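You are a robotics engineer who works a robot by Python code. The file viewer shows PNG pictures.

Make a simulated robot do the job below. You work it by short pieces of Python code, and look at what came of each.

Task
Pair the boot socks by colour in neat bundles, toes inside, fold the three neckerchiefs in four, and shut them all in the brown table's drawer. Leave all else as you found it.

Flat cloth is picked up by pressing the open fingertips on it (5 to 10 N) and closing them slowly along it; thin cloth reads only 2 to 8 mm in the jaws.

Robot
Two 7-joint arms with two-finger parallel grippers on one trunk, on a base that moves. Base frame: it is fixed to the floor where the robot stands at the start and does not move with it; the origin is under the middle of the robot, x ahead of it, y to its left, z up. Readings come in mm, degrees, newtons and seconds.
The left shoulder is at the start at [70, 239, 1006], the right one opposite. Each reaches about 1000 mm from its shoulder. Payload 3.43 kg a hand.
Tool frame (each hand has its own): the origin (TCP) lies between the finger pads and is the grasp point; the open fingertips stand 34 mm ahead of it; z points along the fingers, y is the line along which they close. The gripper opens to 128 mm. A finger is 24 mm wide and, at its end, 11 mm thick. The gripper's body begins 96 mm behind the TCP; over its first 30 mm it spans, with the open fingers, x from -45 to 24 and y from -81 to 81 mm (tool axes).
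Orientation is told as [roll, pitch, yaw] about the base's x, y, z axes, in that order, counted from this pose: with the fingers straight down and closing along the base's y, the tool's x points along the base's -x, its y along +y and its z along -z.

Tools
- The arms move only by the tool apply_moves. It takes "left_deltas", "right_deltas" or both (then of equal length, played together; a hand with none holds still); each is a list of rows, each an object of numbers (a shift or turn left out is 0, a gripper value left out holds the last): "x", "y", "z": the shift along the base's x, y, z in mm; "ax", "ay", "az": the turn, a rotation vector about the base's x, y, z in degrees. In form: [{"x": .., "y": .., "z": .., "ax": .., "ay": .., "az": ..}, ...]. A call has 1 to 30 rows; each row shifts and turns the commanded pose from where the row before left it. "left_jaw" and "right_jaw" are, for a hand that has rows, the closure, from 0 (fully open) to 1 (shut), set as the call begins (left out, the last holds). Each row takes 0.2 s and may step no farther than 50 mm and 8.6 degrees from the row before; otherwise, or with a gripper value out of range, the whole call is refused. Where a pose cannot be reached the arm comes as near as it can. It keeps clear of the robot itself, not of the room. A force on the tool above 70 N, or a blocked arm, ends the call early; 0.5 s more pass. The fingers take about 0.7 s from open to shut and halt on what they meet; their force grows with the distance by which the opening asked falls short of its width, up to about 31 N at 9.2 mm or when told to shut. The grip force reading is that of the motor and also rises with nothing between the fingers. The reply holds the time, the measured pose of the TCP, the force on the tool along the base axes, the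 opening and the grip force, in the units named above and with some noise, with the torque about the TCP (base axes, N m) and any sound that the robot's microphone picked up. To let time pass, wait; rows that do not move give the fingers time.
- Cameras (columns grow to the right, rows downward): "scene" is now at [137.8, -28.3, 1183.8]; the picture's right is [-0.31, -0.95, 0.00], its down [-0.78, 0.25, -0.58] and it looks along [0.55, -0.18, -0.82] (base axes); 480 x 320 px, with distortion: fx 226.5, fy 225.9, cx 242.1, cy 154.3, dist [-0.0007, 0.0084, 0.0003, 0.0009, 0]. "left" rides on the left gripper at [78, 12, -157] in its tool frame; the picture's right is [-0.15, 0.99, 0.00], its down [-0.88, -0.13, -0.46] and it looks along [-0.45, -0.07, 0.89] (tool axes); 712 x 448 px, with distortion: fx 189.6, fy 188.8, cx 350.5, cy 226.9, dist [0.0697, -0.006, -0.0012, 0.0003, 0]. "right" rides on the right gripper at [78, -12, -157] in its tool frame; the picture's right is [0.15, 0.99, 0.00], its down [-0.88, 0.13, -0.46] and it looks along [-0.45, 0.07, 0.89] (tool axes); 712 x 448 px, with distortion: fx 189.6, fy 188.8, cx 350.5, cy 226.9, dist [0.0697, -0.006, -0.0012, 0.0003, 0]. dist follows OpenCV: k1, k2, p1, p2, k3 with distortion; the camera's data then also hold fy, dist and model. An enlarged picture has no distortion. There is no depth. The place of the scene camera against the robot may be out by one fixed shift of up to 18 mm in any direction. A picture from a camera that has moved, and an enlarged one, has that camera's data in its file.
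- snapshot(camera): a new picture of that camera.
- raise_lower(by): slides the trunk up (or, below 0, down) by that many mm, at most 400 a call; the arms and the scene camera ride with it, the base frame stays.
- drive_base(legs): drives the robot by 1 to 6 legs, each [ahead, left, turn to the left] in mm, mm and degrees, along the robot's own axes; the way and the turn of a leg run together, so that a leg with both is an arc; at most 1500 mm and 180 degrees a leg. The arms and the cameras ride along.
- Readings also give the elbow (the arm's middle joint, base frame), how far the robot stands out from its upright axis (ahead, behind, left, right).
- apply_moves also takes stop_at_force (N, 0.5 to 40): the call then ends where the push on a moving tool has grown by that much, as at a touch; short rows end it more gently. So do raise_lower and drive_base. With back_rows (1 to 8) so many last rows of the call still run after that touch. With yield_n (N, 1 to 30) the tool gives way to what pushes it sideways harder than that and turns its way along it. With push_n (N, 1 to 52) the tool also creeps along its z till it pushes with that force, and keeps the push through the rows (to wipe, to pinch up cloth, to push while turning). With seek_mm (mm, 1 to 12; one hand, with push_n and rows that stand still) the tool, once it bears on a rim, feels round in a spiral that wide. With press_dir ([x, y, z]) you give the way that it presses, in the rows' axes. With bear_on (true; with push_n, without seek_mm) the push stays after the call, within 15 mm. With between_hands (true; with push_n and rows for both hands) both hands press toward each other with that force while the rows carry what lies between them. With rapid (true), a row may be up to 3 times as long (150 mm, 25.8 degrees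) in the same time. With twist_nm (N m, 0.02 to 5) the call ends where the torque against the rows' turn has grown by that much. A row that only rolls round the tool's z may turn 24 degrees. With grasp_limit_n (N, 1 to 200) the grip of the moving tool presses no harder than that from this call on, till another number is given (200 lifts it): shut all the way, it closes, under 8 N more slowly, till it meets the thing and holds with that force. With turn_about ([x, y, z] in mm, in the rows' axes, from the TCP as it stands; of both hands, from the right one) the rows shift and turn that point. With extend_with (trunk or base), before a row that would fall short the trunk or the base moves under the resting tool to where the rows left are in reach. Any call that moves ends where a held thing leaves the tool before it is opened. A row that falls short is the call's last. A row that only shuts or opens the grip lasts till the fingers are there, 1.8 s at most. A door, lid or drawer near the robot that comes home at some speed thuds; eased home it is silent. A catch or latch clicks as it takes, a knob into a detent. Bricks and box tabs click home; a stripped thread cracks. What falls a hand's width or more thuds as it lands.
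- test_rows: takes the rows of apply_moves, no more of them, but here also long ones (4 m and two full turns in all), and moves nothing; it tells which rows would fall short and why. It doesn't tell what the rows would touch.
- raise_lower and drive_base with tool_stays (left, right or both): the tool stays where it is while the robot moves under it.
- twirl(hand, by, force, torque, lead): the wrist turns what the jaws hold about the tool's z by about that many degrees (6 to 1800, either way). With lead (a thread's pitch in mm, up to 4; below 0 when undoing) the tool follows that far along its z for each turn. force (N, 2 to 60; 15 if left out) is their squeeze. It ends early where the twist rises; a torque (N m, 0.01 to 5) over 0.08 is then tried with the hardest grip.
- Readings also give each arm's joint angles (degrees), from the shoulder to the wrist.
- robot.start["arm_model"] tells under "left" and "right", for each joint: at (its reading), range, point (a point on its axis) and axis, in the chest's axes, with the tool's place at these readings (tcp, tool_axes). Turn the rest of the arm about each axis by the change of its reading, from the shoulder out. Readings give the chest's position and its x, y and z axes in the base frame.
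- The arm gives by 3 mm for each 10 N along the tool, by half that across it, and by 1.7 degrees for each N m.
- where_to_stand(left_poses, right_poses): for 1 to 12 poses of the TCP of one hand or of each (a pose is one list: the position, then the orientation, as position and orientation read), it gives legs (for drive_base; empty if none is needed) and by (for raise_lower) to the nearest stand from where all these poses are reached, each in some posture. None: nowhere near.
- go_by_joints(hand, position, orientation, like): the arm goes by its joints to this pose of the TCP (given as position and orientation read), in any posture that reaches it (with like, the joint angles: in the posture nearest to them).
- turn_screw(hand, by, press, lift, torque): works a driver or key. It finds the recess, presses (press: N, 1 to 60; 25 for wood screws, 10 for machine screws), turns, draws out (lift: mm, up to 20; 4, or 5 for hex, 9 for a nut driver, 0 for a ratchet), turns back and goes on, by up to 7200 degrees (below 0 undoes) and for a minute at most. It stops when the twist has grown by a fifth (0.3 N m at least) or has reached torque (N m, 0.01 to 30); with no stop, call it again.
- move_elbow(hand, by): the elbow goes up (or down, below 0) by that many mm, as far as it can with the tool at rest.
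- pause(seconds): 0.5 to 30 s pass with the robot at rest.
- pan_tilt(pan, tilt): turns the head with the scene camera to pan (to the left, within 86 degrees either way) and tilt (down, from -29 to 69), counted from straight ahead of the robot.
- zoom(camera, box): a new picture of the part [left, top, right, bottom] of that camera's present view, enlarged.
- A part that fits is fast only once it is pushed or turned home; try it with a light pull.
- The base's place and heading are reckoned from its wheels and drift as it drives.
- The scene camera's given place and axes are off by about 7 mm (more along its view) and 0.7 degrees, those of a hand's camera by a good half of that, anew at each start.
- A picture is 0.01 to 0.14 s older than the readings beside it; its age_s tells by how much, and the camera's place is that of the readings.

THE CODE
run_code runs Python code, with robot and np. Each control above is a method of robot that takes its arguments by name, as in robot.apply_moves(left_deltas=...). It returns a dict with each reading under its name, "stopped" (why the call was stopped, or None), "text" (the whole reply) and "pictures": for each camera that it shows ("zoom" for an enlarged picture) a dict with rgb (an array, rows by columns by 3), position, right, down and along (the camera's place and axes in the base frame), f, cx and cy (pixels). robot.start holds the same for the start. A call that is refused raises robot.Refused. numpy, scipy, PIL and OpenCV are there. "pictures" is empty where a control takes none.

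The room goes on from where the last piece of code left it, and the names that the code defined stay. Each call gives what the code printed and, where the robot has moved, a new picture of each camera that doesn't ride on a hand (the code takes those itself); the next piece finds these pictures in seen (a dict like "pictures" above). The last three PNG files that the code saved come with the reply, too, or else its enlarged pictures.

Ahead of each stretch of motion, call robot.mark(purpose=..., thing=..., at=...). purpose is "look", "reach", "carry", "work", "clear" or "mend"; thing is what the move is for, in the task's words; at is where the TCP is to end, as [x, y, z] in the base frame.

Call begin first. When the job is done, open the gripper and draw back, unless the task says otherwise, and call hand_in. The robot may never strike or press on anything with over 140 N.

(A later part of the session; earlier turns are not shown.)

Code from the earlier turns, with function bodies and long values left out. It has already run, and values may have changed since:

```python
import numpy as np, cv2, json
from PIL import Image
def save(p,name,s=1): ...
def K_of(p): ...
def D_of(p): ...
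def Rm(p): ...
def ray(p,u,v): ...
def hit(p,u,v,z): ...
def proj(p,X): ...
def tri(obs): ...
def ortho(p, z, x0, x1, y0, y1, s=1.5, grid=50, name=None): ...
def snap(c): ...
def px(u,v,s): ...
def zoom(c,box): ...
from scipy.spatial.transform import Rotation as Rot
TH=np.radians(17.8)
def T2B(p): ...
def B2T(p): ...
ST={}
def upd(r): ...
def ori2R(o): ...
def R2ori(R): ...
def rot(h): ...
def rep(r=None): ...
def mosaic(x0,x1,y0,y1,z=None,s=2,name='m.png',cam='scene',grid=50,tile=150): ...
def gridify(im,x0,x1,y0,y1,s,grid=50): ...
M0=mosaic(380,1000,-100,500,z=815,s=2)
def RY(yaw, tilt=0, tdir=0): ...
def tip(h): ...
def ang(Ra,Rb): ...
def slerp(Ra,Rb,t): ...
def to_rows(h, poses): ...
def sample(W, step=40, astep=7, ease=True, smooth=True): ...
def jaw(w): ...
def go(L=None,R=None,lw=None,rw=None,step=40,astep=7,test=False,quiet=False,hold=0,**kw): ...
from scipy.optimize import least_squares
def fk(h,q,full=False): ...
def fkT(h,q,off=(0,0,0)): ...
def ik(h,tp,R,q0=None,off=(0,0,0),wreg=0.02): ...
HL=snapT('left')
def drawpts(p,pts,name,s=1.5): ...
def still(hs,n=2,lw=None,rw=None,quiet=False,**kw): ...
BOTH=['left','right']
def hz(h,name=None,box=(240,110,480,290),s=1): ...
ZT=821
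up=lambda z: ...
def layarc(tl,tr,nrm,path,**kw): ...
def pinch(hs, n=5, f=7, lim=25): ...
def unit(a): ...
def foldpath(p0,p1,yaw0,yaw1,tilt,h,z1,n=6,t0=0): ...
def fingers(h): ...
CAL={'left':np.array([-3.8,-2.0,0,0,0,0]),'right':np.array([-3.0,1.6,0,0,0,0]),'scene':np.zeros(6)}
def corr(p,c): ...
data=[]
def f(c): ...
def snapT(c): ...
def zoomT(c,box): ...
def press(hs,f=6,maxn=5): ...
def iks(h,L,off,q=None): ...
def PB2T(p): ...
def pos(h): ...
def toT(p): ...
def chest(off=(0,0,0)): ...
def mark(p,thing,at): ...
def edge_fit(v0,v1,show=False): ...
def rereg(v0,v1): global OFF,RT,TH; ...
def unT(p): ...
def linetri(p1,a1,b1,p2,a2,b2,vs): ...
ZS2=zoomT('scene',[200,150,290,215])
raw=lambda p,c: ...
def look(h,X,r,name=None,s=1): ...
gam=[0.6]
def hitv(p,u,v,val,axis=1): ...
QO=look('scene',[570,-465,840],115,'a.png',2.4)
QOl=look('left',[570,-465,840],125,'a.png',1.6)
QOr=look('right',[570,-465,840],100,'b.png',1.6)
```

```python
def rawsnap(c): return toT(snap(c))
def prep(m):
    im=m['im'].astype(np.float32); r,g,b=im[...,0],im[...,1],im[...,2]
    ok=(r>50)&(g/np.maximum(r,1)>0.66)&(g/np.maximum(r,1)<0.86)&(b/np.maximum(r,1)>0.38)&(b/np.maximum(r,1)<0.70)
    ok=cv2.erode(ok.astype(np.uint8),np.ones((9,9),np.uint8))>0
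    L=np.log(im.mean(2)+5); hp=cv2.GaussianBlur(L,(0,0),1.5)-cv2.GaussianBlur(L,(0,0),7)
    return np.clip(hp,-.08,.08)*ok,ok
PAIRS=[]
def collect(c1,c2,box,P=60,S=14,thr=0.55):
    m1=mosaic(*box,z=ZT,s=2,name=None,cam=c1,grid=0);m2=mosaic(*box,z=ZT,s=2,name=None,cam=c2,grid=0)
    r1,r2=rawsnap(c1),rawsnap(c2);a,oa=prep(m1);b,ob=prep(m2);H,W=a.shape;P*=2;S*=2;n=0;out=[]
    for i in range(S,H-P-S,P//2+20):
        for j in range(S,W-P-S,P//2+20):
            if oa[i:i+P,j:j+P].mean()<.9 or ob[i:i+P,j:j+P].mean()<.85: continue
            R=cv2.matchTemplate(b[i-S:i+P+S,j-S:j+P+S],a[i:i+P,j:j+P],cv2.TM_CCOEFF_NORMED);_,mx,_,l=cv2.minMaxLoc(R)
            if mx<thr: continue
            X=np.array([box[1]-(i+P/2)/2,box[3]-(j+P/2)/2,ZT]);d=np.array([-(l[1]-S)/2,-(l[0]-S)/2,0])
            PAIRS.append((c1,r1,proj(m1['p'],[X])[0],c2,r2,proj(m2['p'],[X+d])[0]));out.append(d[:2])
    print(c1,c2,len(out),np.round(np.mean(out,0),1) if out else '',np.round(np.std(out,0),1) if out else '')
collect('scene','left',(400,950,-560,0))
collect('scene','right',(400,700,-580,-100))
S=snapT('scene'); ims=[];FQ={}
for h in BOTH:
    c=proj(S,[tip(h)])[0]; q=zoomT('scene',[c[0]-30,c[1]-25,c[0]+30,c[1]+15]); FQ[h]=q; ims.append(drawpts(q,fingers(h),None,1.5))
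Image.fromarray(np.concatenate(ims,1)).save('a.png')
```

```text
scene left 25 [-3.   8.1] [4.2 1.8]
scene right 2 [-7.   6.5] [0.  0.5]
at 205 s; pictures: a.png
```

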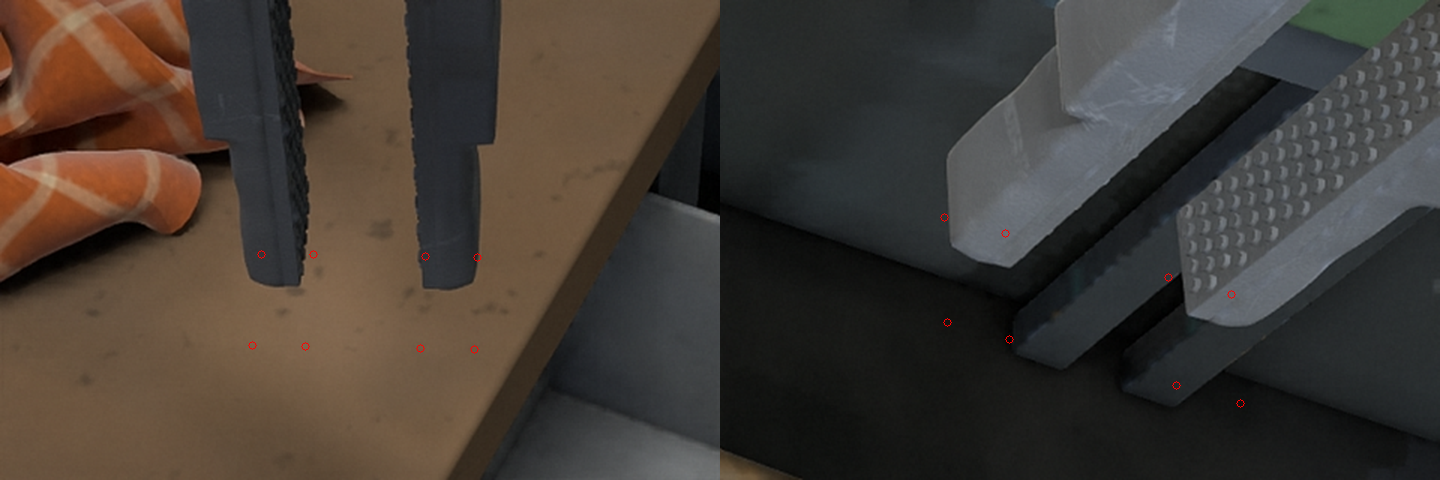

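```python
def corr(p,c):
    q=dict(p); R=Rm(p); q['position']=p['position']+R@c[:3]+(c[6:9] if len(c)>6 else 0)
    R2=R@Rot.from_rotvec(np.radians(c[3:6])).as_matrix(); q['right'],q['down'],q['along']=R2.T
    return q
def uncorr(p,c):
    q=dict(p); R=Rm(p)@Rot.from_rotvec(np.radians(c[3:6])).as_matrix().T; q['right'],q['down'],q['along']=R.T
    q['position']=p['position']-R@c[:3]-(c[6:9] if len(c)>6 else 0); return q
FT=[('scene',p,X,uv,w) for p,X,uv,w in data[7:9]]
FT.append(('scene',uncorr(ZS2,np.array([0.99,-6.37,3.83,-0.03,0.02,0.56])),data[9][1],data[9][2],data[9][3]))
for h,d in (('left',(-1,-58)),('right',(10,-70))):
    q=FQ[h]; FT.append(('scene',uncorr(q,CAL['scene']),tip(h),proj(q,[tip(h)])[0]+np.array(d)/1.5,2*226.5/q['f']))
for h in BOTH:
    X=tip(h)+rot(h)[:,0]*12; r=rawsnap(h); FT.append((h,r,X,proj(corr(r,CAL[h]),[X])[0],3))
for p,h,uv,ref in [(HL,'left',(556,264),(881,298)),(HL,'left',(644,201),(850,353)),(HL,'left',(649,3),(770,350))]:
    PAIRS.append(('scene',M0['p'],proj(M0['p'],[[*ref,815]])[0],h,p,np.array(px(*uv,1.5)),823))
def nray(p,uv):
    n=cv2.undistortPointsIter(np.array([[uv]],float),K_of(p),D_of(p),None,None,(3,100,1e-9))[0,0]; return np.array([n[0],n[1],1.])
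def refit():
    pre=[(e[0],e[1],nray(e[1],e[2]),e[3],e[4],nray(e[4],e[5]),e[6] if len(e)>6 else ZT-0.5) for e in PAIRS]
    def un(x): return {'scene':x[:9],'left':x[9:15],'right':x[15:21]}
    def h2(p,n,z): d=Rm(p)@n; return (p['position']+d*(z-p['position'][2])/d[2])[:2]
    def F(x):
        C=un(x)
        a=[w*(proj(corr(p,C[c]),[X])[0]-uv)/0.5 for c,p,X,uv,w in FT]
        b=[(h2(corr(p1,C[c1]),n1,z)-h2(corr(p2,C[c2]),n2,z))/1.5 for c1,p1,n1,c2,p2,n2,z in pre]
        return np.concatenate(a+b+[x[:3]/6,x[3:6]/.6,x[6:9]/10,x[9:12]/3,x[12:15]/.35,x[15:18]/3,x[18:21]/.35])
    s=least_squares(F,np.zeros(21),loss='soft_l1',f_scale=1.5); CAL.update(un(s.x))
    for k in CAL: print(k,CAL[k].round(2))
    n=2*len(FT); print('tips',s.fun[:n].round(1),'pairs rms mm',(1.5*np.sqrt(np.mean(s.fun[n:-21]**2))).round(2),len(PAIRS))
refit()
```

```text
left [-1.95 -1.7   2.06  0.15 -0.48 -0.21]
right [-3.11  1.56 -0.84 -0.05  0.05 -0.11]
scene [ 6.13  1.58 -0.7   0.27  0.3   0.7   5.08  8.47 -0.97]
tips [-0.4 -0.8  0.2 -0.4  0.   0.  -1.5  0.2 -0.1 -0.  -0.4 -0.1 -0.1  0. ] pairs rms mm 1.08 30
at 205 s; pictures: none, as the robot has not moved
```

```python
rereg(-560,40)
QO=look('scene',[570,-465,840],115);QOl=look('left',[570,-465,840],125);QOr=look('right',[570,-465,840],100)
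ortho(QO,ZT+8,440,700,-600,-330,s=3,name='a.png',grid=25);ortho(QOr,ZT+8,440,700,-600,-330,s=3,name='b.png',grid=25);ortho(QOl,ZT+8,440,700,-600,-330,s=3,name='c.png',grid=25);
```

```text
edge: slope deg 0.19, u at v=128: 396.5, inliers 0.67
TH 15.47 OFF [ 5.4 -6.5 -0. ] chest [ 160.6  123.9 1183.9]
at 205 s; pictures: a.png, b.png, c.png
```

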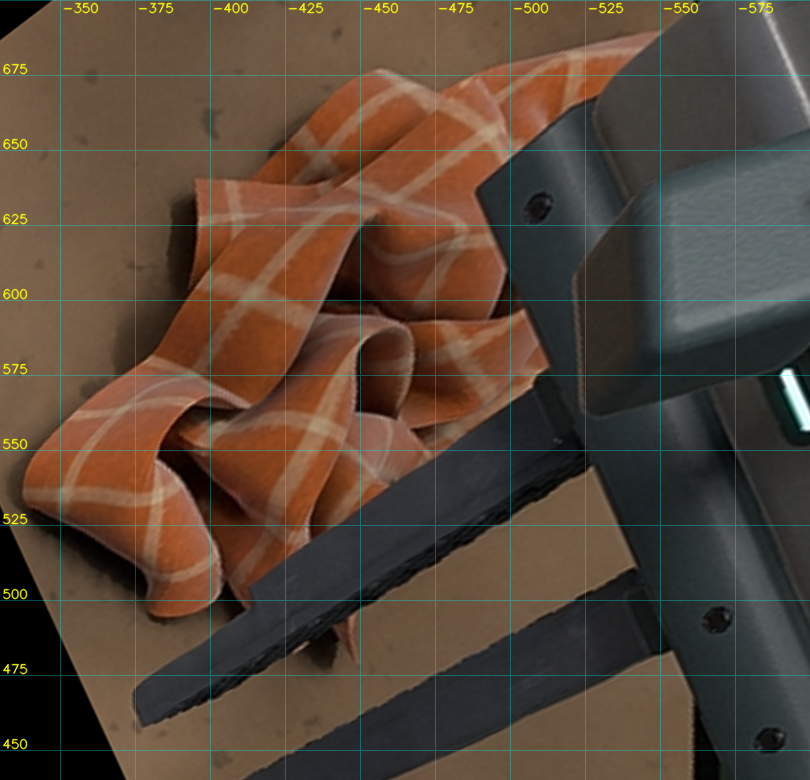

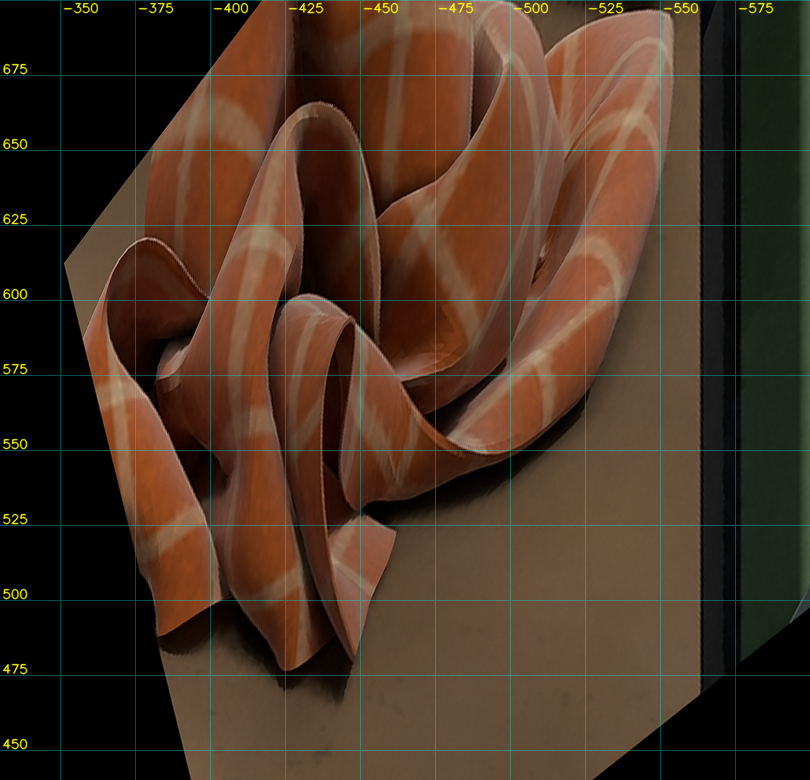

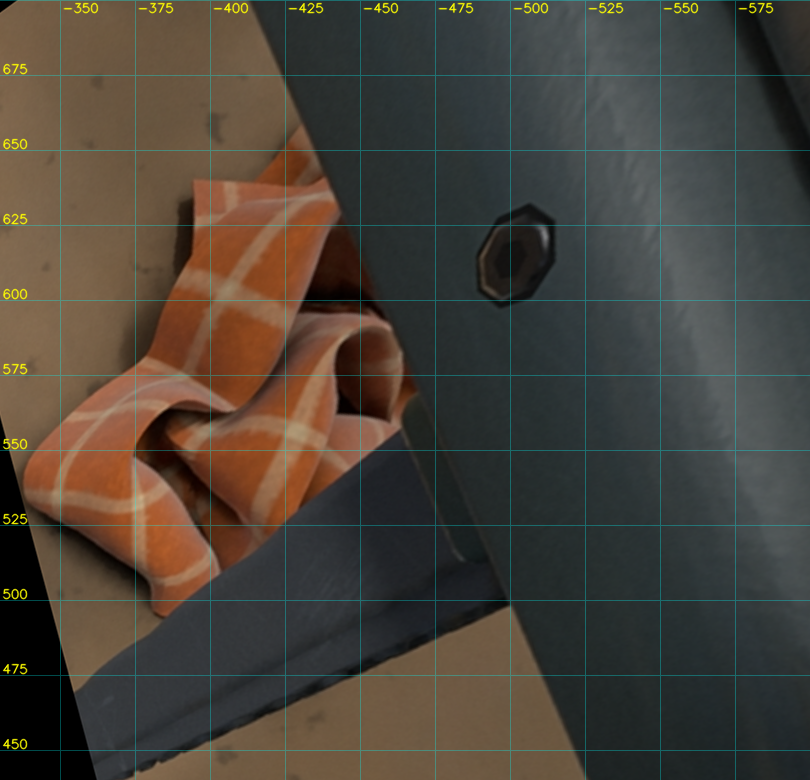

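```python
d1=unit(-135); c1=np.array([640,-395,0.])+d1*7; R1=RY(-45,8,-135)
c2=np.array([493,-449,0.]); R2=RY(0,22,0)
WL=[([560,-330,940],RY(-55,4,-135)),(c1+up(890)-R1[:,2]*15,R1),(c1+up(ZT+3)-R1[:,2]*35,R1)]
WR=[([200,-420,935],RY(-50,10,0)),(c2+up(ZT+8)-R2[:,2]*75,R2),(c2+up(ZT+8)-R2[:,2]*35,R2)]
go(L=WL+[(c1+up(ZT+3),R1)],R=WR+[(c2+up(ZT+8),R2)],test=True)
iks('right',WR,(0,0,0));iks('left',WL,(0,0,0))
```

```text
16 rows: every row is in reach
   right [200, -420, 935] [  98.   51.  -97.  125.  -88.   76. -121.] 0.0 [-184. -437. 1220.]
   right [ 464.90450549 -449.          898.53878909] [  95.   22. -103.   96.  -90.   57. -170.] 1.0 [  32. -464. 1213.]
   right [ 479.88876923 -449.          861.45143491] [  95.   19. -108.   93.  -90.   51. -170.] 1.0 [  55. -460. 1208.]
   left [560, -330, 940] [ 96.  39. -94. 107.  94. -84.  77.] 0.0 [ 777.  -47. 1218.]
   left [ 636.52640618 -398.47359382  904.85402103] [ 91.  38. -94.  88.  94. -79.  69.] 0.0 [ 774.  -53. 1190.]
   left [ 638.49461105 -396.50538895  858.65938241] [ 88.  38. -95.  88.  91. -76.  69.] 0.0 [ 774.  -53. 1167.]
at 205 s; pictures: scene
```

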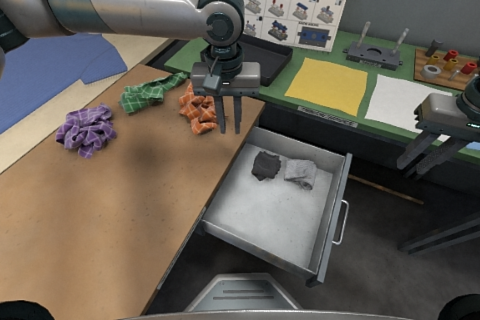

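```python
R2=RY(-7,22,-7)
WR=[([200,-420,935],RY(-50,10,0)),(c2+up(ZT+8)-R2[:,2]*75,R2),(c2+up(ZT+8)-R2[:,2]*35,R2)]
mark('reach','corners of the orange neckerchief',c1+up(857))
go(L=WL,R=WR,lw=24,rw=24,step=45)
def aim(h,X,name,r=55,w=None):
    # hand camera's enlarged view with the fingertips' outline drawn where they will be at X
    q=look(h,X,r); sh=np.array(X)-tip(h); F=fingers(h)+sh
    im=np.array(Image.fromarray(q['rgb']).resize((int(q['rgb'].shape[1]*1.4),int(q['rgb'].shape[0]*1.4)),Image.LANCZOS))
    uv=((proj(q,F)+.5)*1.4).astype(np.int32)
    for k in (0,4): cv2.polylines(im,[uv[[k,k+1,k+3,k+2]]],True,(0,255,255),1,cv2.LINE_AA)
    Image.fromarray(im).save(name); return q
QL=aim('left',c1+up(ZT+3),'l.png');QR=aim('right',c2+up(ZT+8),'r.png')
```

```text
> left joints allow a turn about the tool's z of: [240.0, -100.0]
  > right joints allow a turn about the tool's z of: [360.0, -10.0]
left [ 642.7 -392.3  891.6] [ -7.9   0.3 -44.9] F [-0.6 -0.4  1.5] w 23.8 g 0.0 q [88, 38, -95, 89, 91, -76, 70] elb [ 770.  -43. 1168.]
right [ 468.6 -444.9  893. ] [ -0.1 -21.9  -7.3] F [-0.9  1.4  0.8] w 23.8 g 0.0 q [88, 20, -99, 96, -101, 60, -159] elb [  40. -455. 1169.]
t 209.3 chest [ 158.  130. 1186.] base [117.7, 173.8, -49.0]
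at 209 s; pictures: scene, l.png, r.png
```

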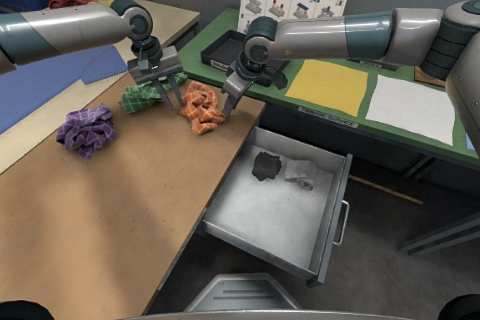

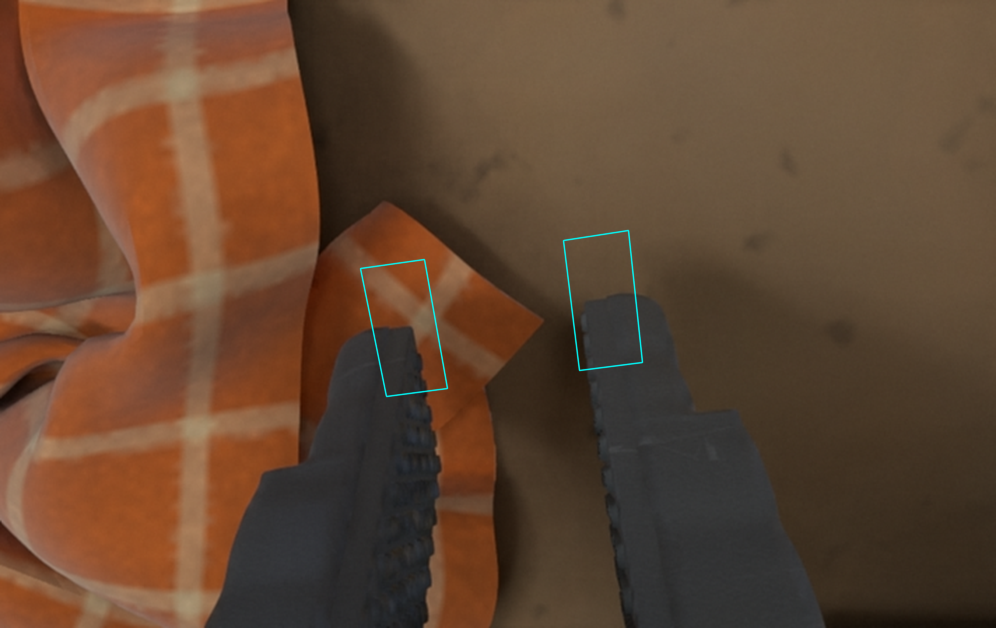

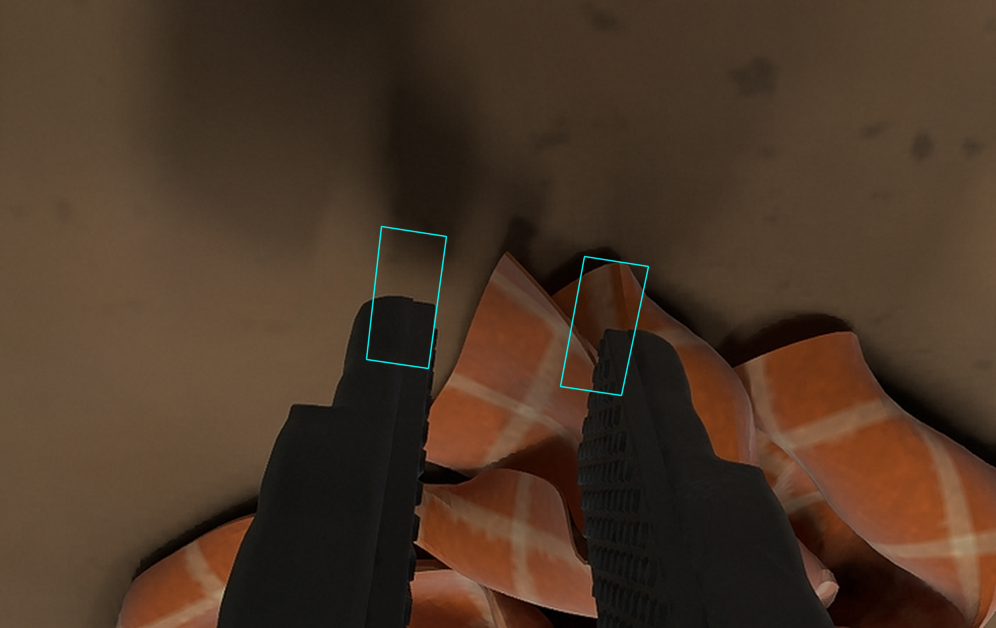

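```python
R1=RY(-45,2,-135); c1=np.array([640,-395,0.])+d1*9; c2=np.array([490,-446,0.])
WL=[(c1+up(ZT+6),R1)];WR=[(c2+up(ZT+9),R2)]
go(L=WL,R=WR,test=True)
go(L=WL,R=WR,step=15,quiet=True)
go(L=[(c1+up(ZT+2),R1)],push_n=6,hold=2,quiet=True);press(['left'])
hz('left','l0.png',box=(290,160,420,250));
still(['left'],5,lw=0,push_n=6,grasp_limit_n=25,quiet=True)
still(['right'],2,rw=0,grasp_limit_n=200)
hz('left','l.png',box=(270,140,440,260));hz('right','r.png',box=(270,140,440,260));
```

```text
1 rows: every row is in reach
touch [([633.3, -401.4, 821.3], 7.3)]
  > right joints allow a turn about the tool's z of: [360.0, -10.0]
left [ 634.2 -401.   855.8] [ -2.1   0.  -44.9] F [-1.5 -0.7  6. ] w 1.8 g 31.3 q [87, 33, -98, 85, 88, -77, 71] elb [ 750.  -74. 1158.]
right [ 477.  -445.1  861.9] [ -0.1 -21.9  -6.8] F [-0.8  1.3  0.4] w 0.0 g 24.5 q [86, 19, -100, 93, -102, 58, -160] elb [  51. -452. 1149.]
t 214.9 chest [ 157.  130. 1184.] base [117.7, 173.8, -49.0]
at 215 s; pictures: scene, l0.png, l.png, r.png
```

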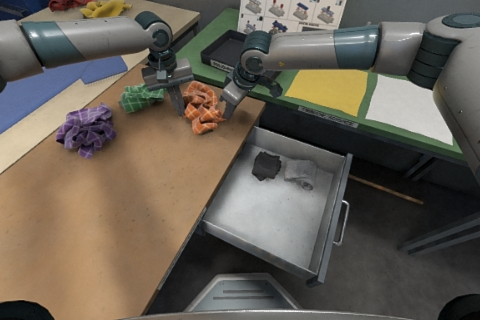

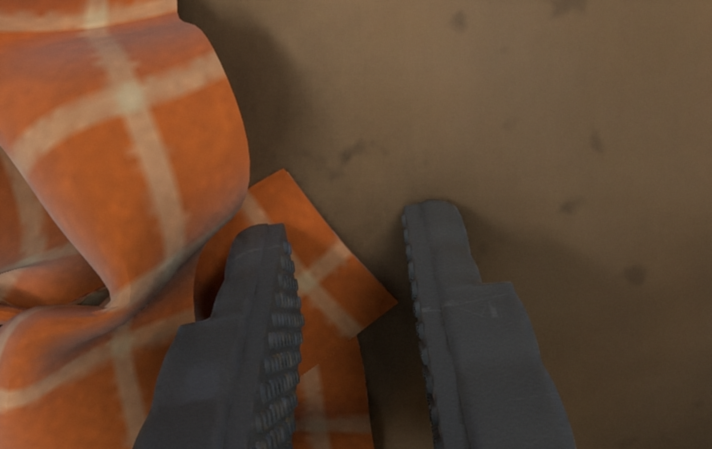

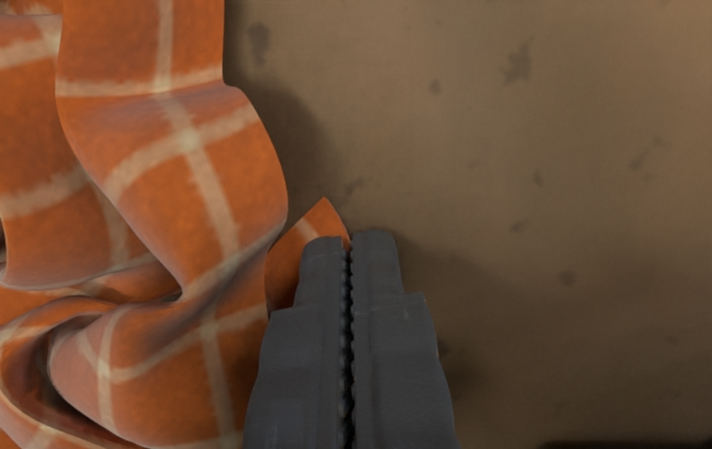

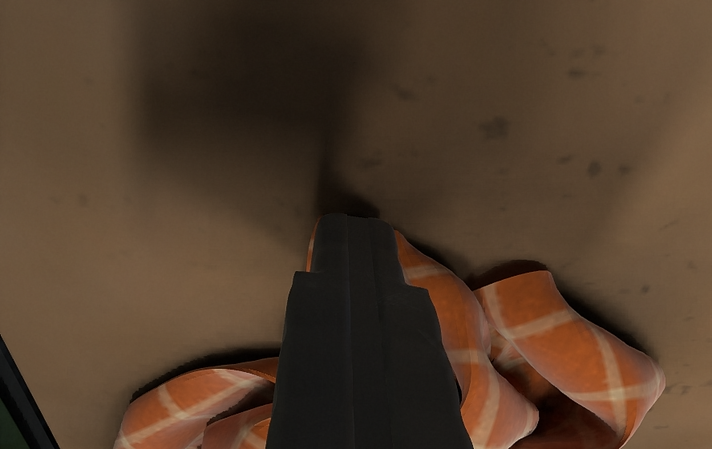

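```python
mark('mend','corner of the orange neckerchief',[485,-446,858])
go(L=[([650,-385,880],None)],R=[(c2+up(ZT+8)-R2[:,2]*22,RY(-7,12,-7))],rw=26,step=25)
R2=RY(-7,12,-7)
QR=aim('right',c2+up(ZT+3),'r.png');QO=look('scene',[520,-445,835],70,'z.png',2)
```

```text
> left joints allow a turn about the tool's z of: [240.0, -100.0]
  > right joints allow a turn about the tool's z of: [340.0, 0.0]
left [ 651.  -383.3  911.7] [ -2.    0.  -44.9] F [ 0.  -0.6  0.1] w 1.4 g 30.9 q [91, 37, -96, 89, 91, -82, 71] elb [ 766.  -51. 1185.]
right [ 474.7 -443.8  882.7] [  0.  -12.4  -7.2] F [-0.7  0.6  0.1] w 25.9 g 0.1 q [89, 14, -100, 88, -94, 68, -163] elb [  83. -446. 1175.]
t 216.2 chest [ 158.  130. 1184.] base [117.7, 173.8, -49.0]
at 216 s; pictures: scene, r.png, z.png
```

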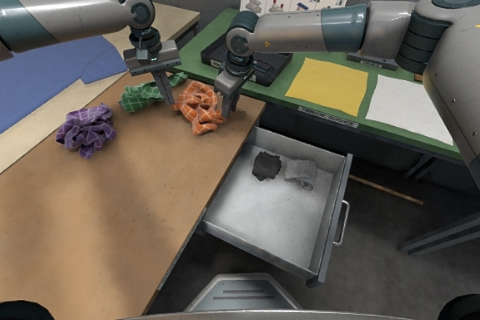

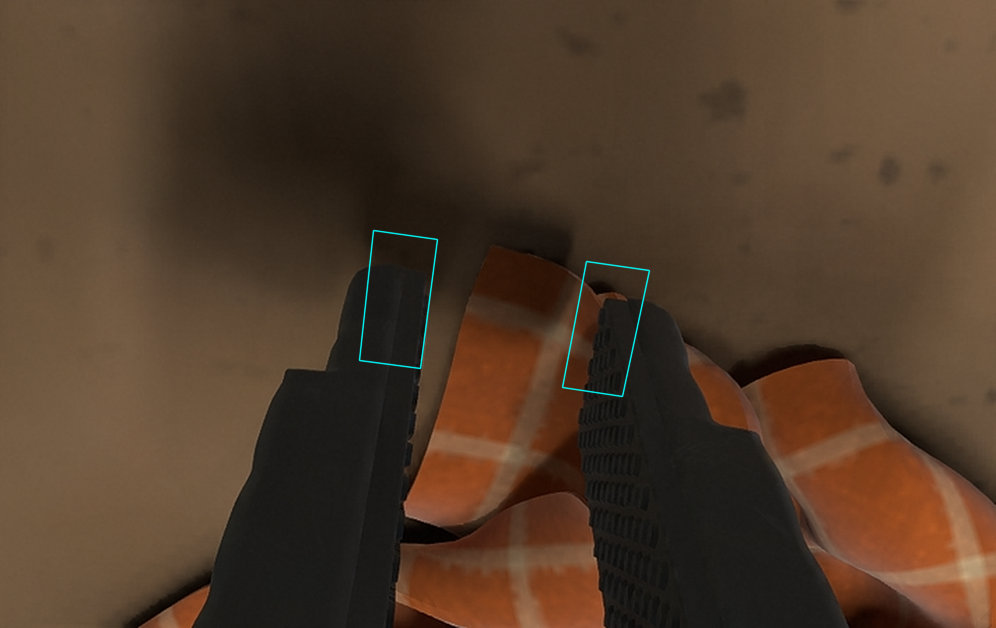

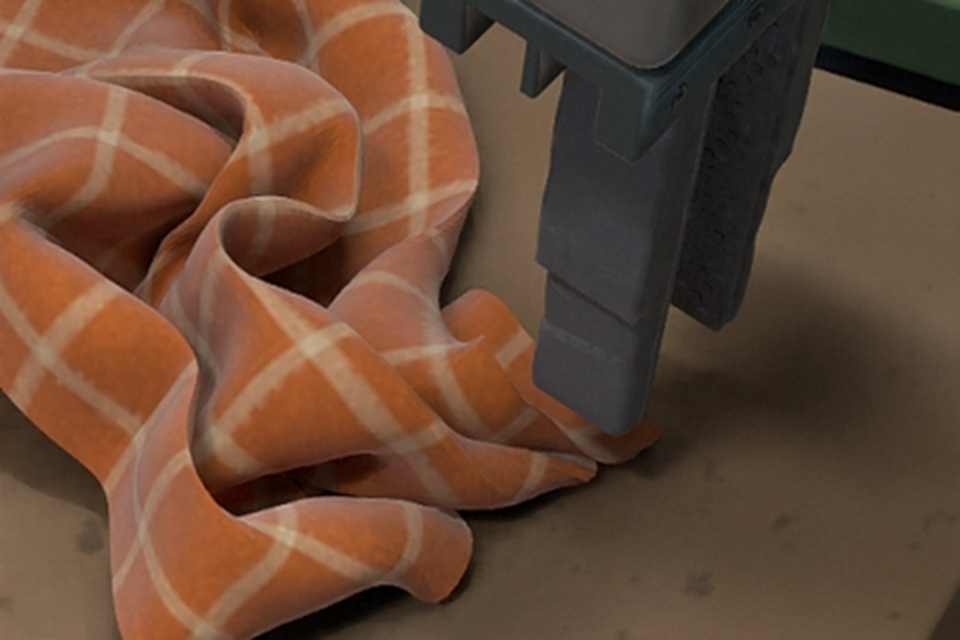

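```python
R2=RY(-9,4,-9); c2=np.array([490,-444.5,0.])
go(R=[(c2+up(ZT+5),R2)],step=15,quiet=True)
go(R=[(c2+up(ZT+2),R2)],push_n=6,hold=2,quiet=True);press(['right'])
hz('right','r0.png',box=(290,160,420,250));
still(['right'],5,rw=0,push_n=6,grasp_limit_n=25)
hz('right','r.png',box=(270,140,440,260));
```

```text
touch [([490.6, -444.1, 823.0], 7.7)]
  > right joints allow a turn about the tool's z of: [340.0, 0.0]
left [ 651.2 -383.   911.8] [ -2.    0.  -44.9] F [ 0.2 -0.6  0.1] w 1.4 g 31.4 q [91, 37, -96, 89, 91, -82, 71] elb [ 766.  -51. 1185.]
right [ 488.5 -442.9  856.9] [-0.1 -4.2 -9. ] F [0.1 0.7 6.3] w 0.0 g 24.8 q [88, 8, -102, 78, -91, 74, -165] elb [ 131. -429. 1165.]
t 220.1 chest [ 158.  130. 1184.] base [117.7, 173.8, -49.0]
at 220 s; pictures: scene, r0.png, r.png
```

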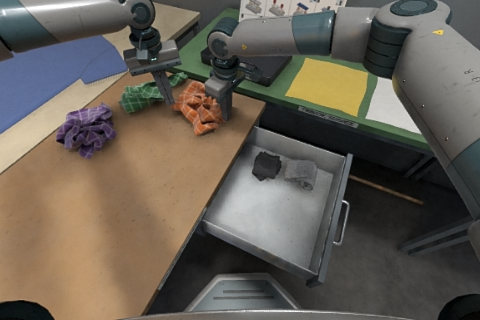

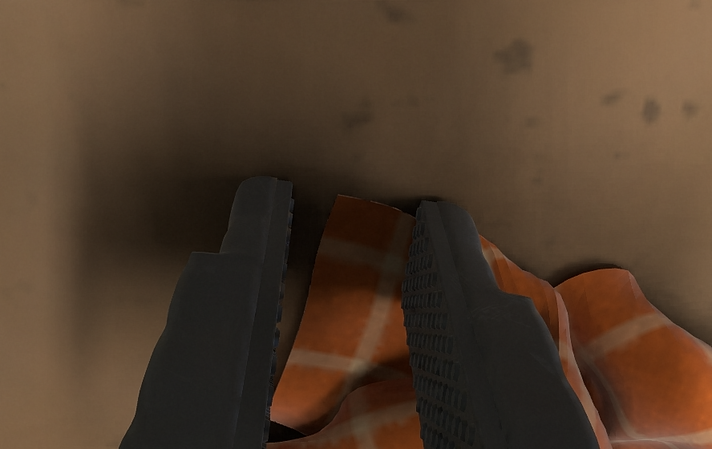

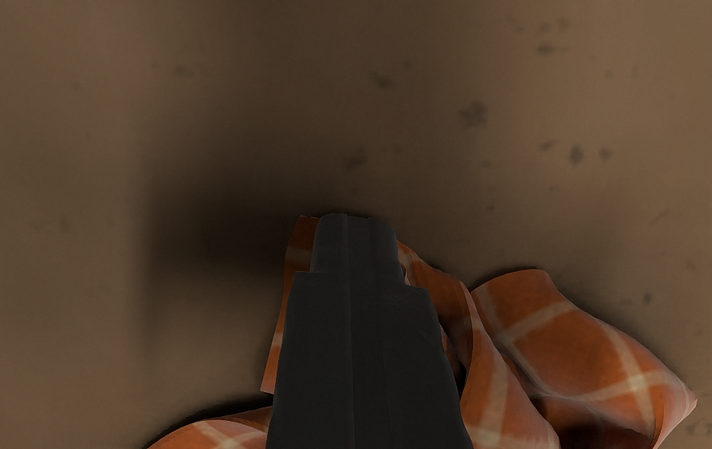

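```python
go(R=[(tip('right')+up(12),None)],quiet=True)
c2=np.array([490,-452,0.]);R2=Rot.from_euler('x',-2,degrees=True).as_matrix()@RY(-12,1,-12)
go(R=[(c2+up(ZT+16),R2)],rw=28,quiet=True,hold=1)
print(fingers('right').round(1))
QR=aim('right',c2+up(ZT+1),'r.png');QO=look('scene',[520,-445,835],70,'z.png',2)
```

```text
[[ 498.6 -468.1  837.8]
 [ 475.1 -463.1  837.2]
 [ 496.3 -478.9  838.2]
 [ 472.8 -473.9  837.6]
 [ 504.4 -440.7  836.8]
 [ 481.  -435.7  836.2]
 [ 506.7 -429.9  836.5]
 [ 483.3 -424.9  835.9]]
at 222 s; pictures: scene, r.png, z.png
```

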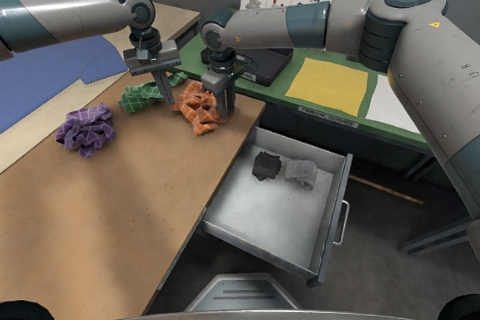

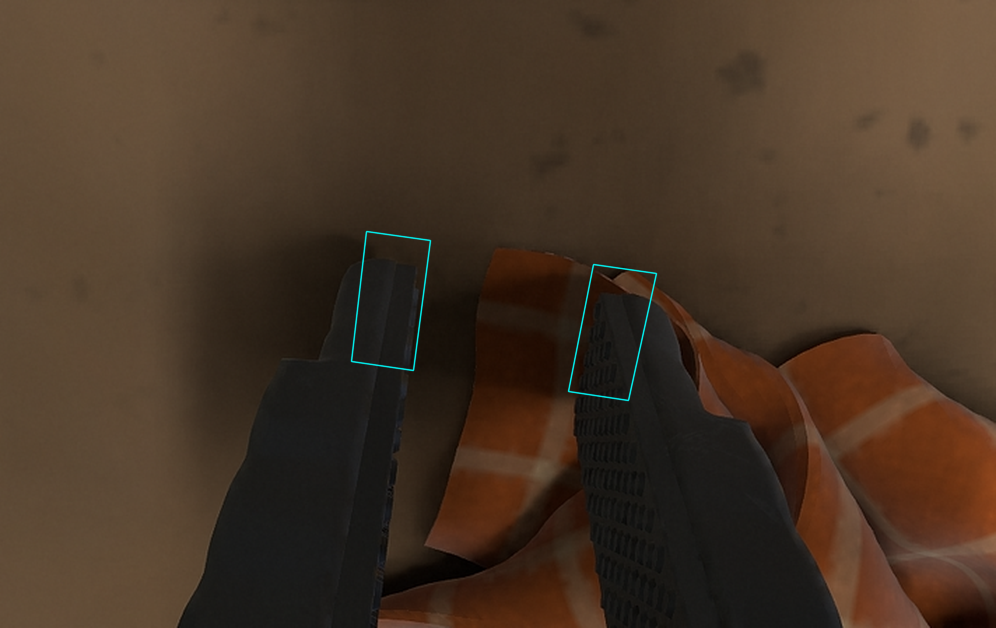

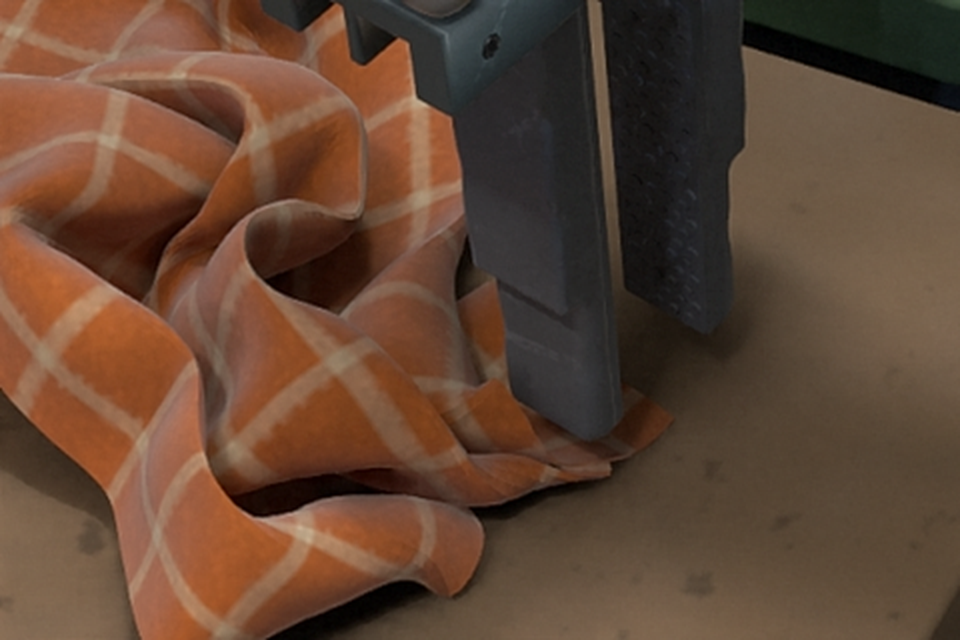

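```python
for uv in [(495,249),(480,310),(460,450),(426,545),(590,270),(500,560)]:
    print(uv,hit(QR,*px(*uv,1.4),ZT+2).round(1))
print(hit(QO,*px(672,418,2),ZT+2).round(1),tri([(QO,*px(672,418,2)),(QR,*px(495,249,1.4))]))
```

```text
(495, 249) [ 477.1 -452.3  823. ]
(480, 310) [ 488.  -455.5  823. ]
(460, 450) [ 515.1 -460.9  823. ]
(426, 545) [ 535.3 -468.8  823. ]
(590, 270) [ 481.6 -436.4  823. ]
(500, 560) [ 539.2 -454.8  823. ]
[ 476.5 -449.1  823. ] (array([ 478.4592254 , -452.47509604,  818.96482904]), [0.018058823101461934, 0.01805882310131614])
at 222 s; pictures: none, as the robot has not moved
```

```python
c2=np.array([487,-453,0.]);R2=RY(-85,2,5)
WR=[(c2+[-6,-4,ZT+28],RY(-50,5,5)),(c2+up(ZT+20),R2),(c2+up(ZT+6),R2)]
go(R=WR,test=True)
go(R=WR,rw=26,step=20,astep=8,quiet=True)
go(R=[(c2+up(ZT+2),R2)],push_n=6,hold=2,quiet=True);press(['right'])
hz('right','r0.png',box=(290,160,420,250));
still(['right'],5,rw=0,push_n=6,grasp_limit_n=25)
hz('right','r.png',box=(270,140,440,260));
```

```text
12 rows: every row is in reach
touch [([487.5, -452.9, 822.1], 9.6)]
  > right joints allow a turn about the tool's z of: [260.0, -70.0]
left [ 651.3 -383.3  911.6] [ -2.    0.  -44.9] F [ 0.6 -0.6  0.6] w 1.4 g 30.8 q [91, 37, -96, 89, 91, -82, 71] elb [ 766.  -51. 1185.]
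right [ 486.9 -453.3  856.5] [  2.1   0.2 -84.9] F [0.4 0.5 5.7] w 1.4 g 30.6 q [88, 7, -101, 73, -89, 76, -93] elb [ 138. -426. 1163.]
t 227.5 chest [ 158.  130. 1184.] base [117.7, 173.8, -49.0]
at 228 s; pictures: scene, r0.png, r.png
```

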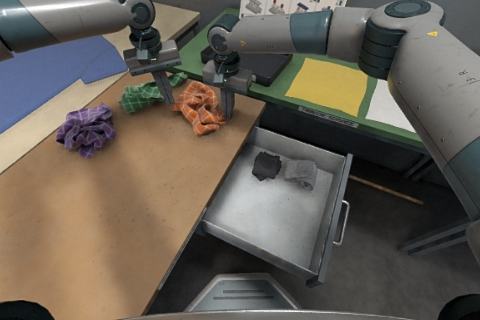

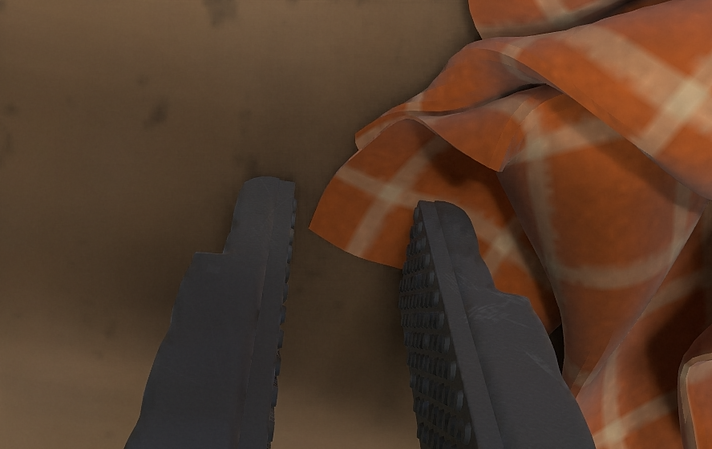

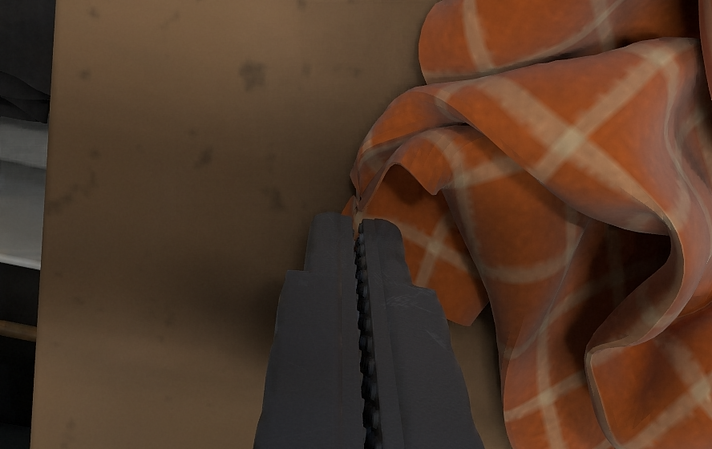

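```python
mark('carry','orange neckerchief',[540,-290,1290])
WL=[([660,-370,960],RY(-48)),([600,-320,1040],RY(-55)),([535,-280,1060],RY(-64))]
WR=[([470,-455,930],RY(-80)),([385,-430,1035],RY(-72)),([300,-392,1060],RY(-64))]
go(L=WL,R=WR,test=True)
go(L=WL,R=WR,step=35)
rep(robot.raise_lower(by=200))
gam[0]=0.9
mid=(tip('left')+tip('right'))/2
look('scene',mid-up(150),260,'z.png',2.4);save(snapT('left'),'l.png',1.5);save(snapT('right'),'r.png',1.5)
```

```text
10 rows: every row is in reach
  > left joints allow a turn about the tool's z of: [250.0, -100.0]
  > right joints allow a turn about the tool's z of: [300.0, -70.0]
left [ 534.7 -280.3 1094.1] [  0.1   0.2 -64. ] F [ 0.3  0.  -0.5] w 1.4 g 30.6 q [106, 38, -88, 112, 107, -96, 76] elb [ 763.  -33. 1287.]
right [ 298.9 -392.1 1091.6] [ -0.   -0.1 -64.1] F [ 0.4 -0.1 -0.2] w 1.4 g 31.4 q [108, 30, -90, 110, -73, 93, -100] elb [ -40. -444. 1304.]
t 230.5 chest [ 157.  130. 1184.] base [117.7, 173.8, -49.0]
left [ 534.6 -281.2 1293.5] [  0.1   0.2 -64. ] F [-0.3 -0.8  0.6] w 1.4 g 31.3 q [107, 38, -88, 113, 107, -96, 76] elb [ 762.  -32. 1490.]
right [ 299.6 -392.4 1290.6] [ -0.1   0.  -64.1] F [-0.1  0.1  0. ] w 1.4 g 31.2 q [108, 30, -90, 111, -73, 93, -100] elb [ -40. -444. 1504.]
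t 233.7 chest [ 158.  129. 1385.] base [117.7, 173.8, -49.0]
at 234 s; pictures: scene, z.png, l.png, r.png
```

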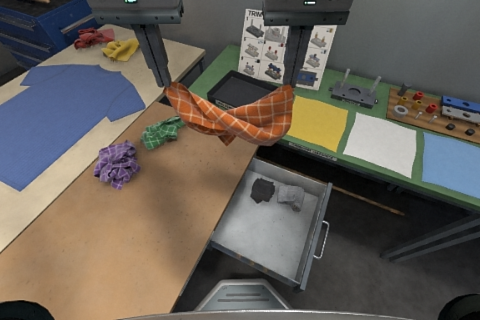

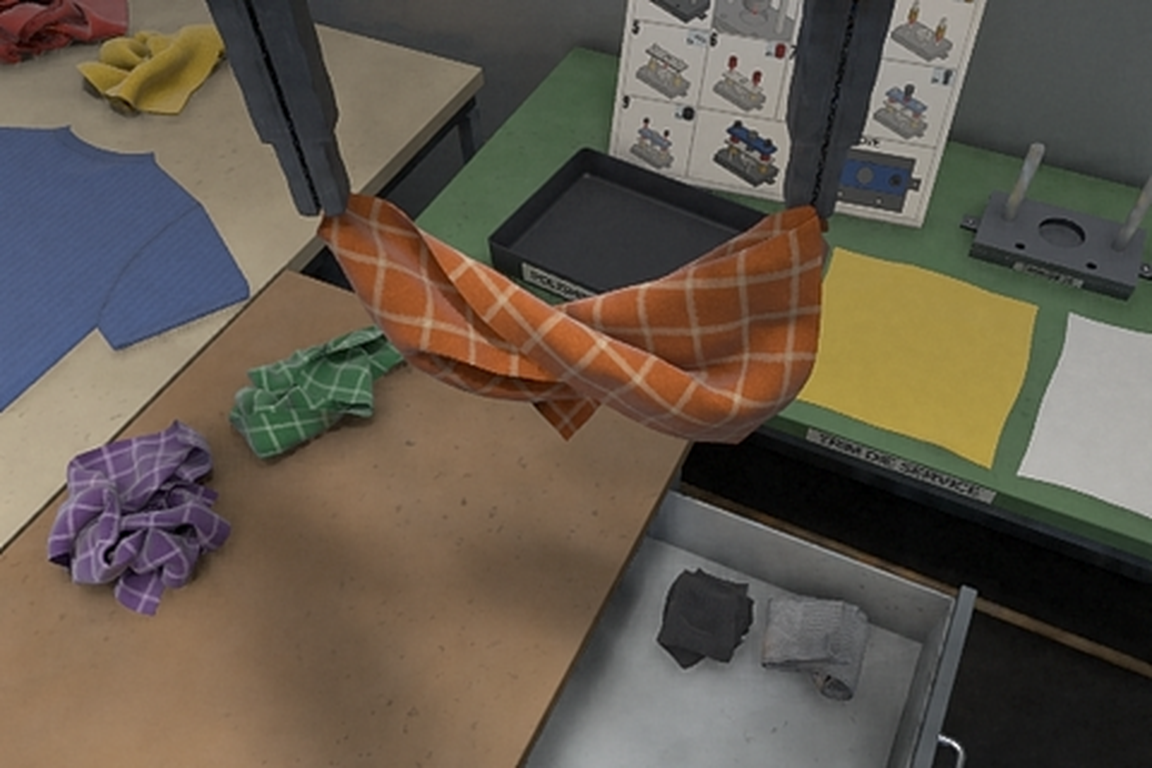

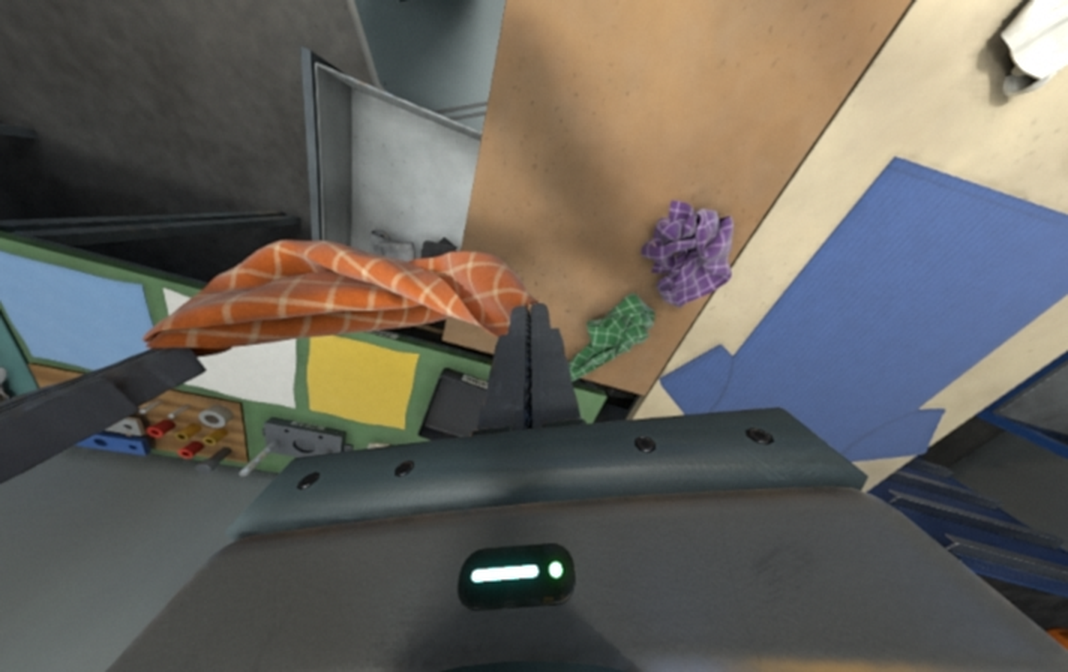

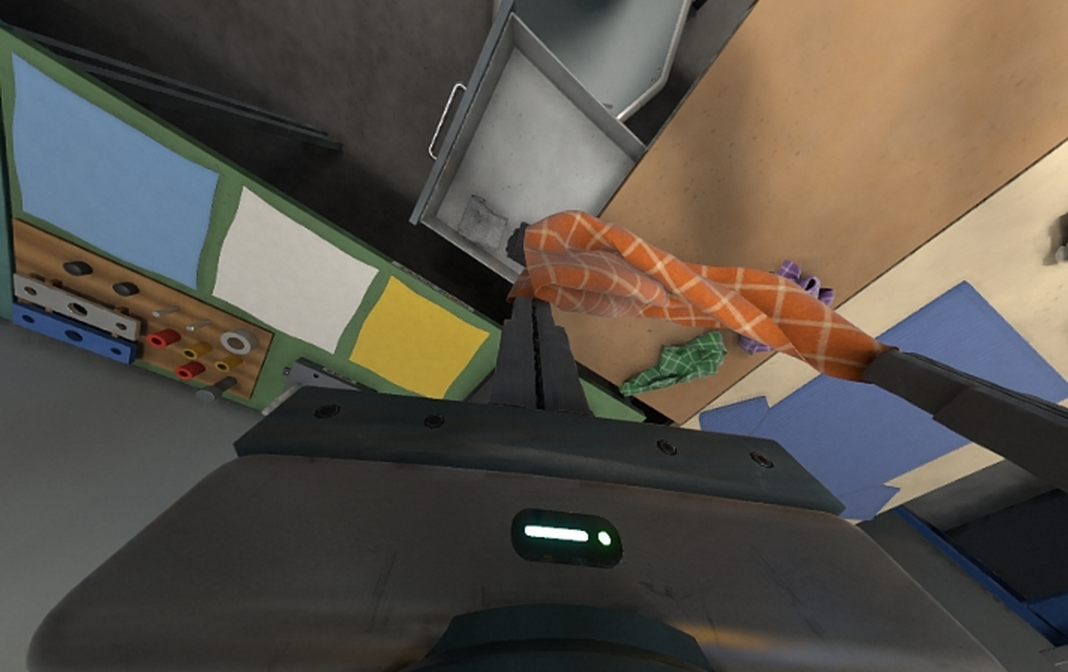

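```python
hd=np.degrees(TH)-ST['robot x, y, heading'][2]; print(hd)
rep(robot.drive_base(legs=[[0,0,float(hd-1)]]))
rereg(-350,420)
print(pos('left'),pos('right'),R2ori(rot('left')))
save(snapT('scene'),'s.png',2)
```

```text
64.46581533170746
left [ 687.   300.8 1294.1] [0.1 0.2 1.7] F [0.  0.  0.3] w 1.4 g 31.2 q [107, 38, -88, 112, 107, -96, 76] elb [ 556.  620. 1490.]
right [ 692.1   41.1 1291.1] [-0.1 -0.1  1.7] F [-0.3 -0.3  0.6] w 1.4 g 31.3 q [108, 30, -90, 110, -73, 93, -100] elb [ 603. -280. 1505.]
t 237.8 chest [ 161.  134. 1385.] base [113.3, 170.1, 16.8]
edge: slope deg -1.82, u at v=128: 402.4, inliers 0.90
TH 17.28 OFF [-1.1 -1.3 -0. ] chest [ 163.9  127.9 1385.2]
[ 689.92903526  284.18931967 1294.1       ] [ 686.73919317   24.5128962  1291.1       ] [ 0.1         0.2        -0.08257164]
at 238 s; pictures: scene, s.png
```

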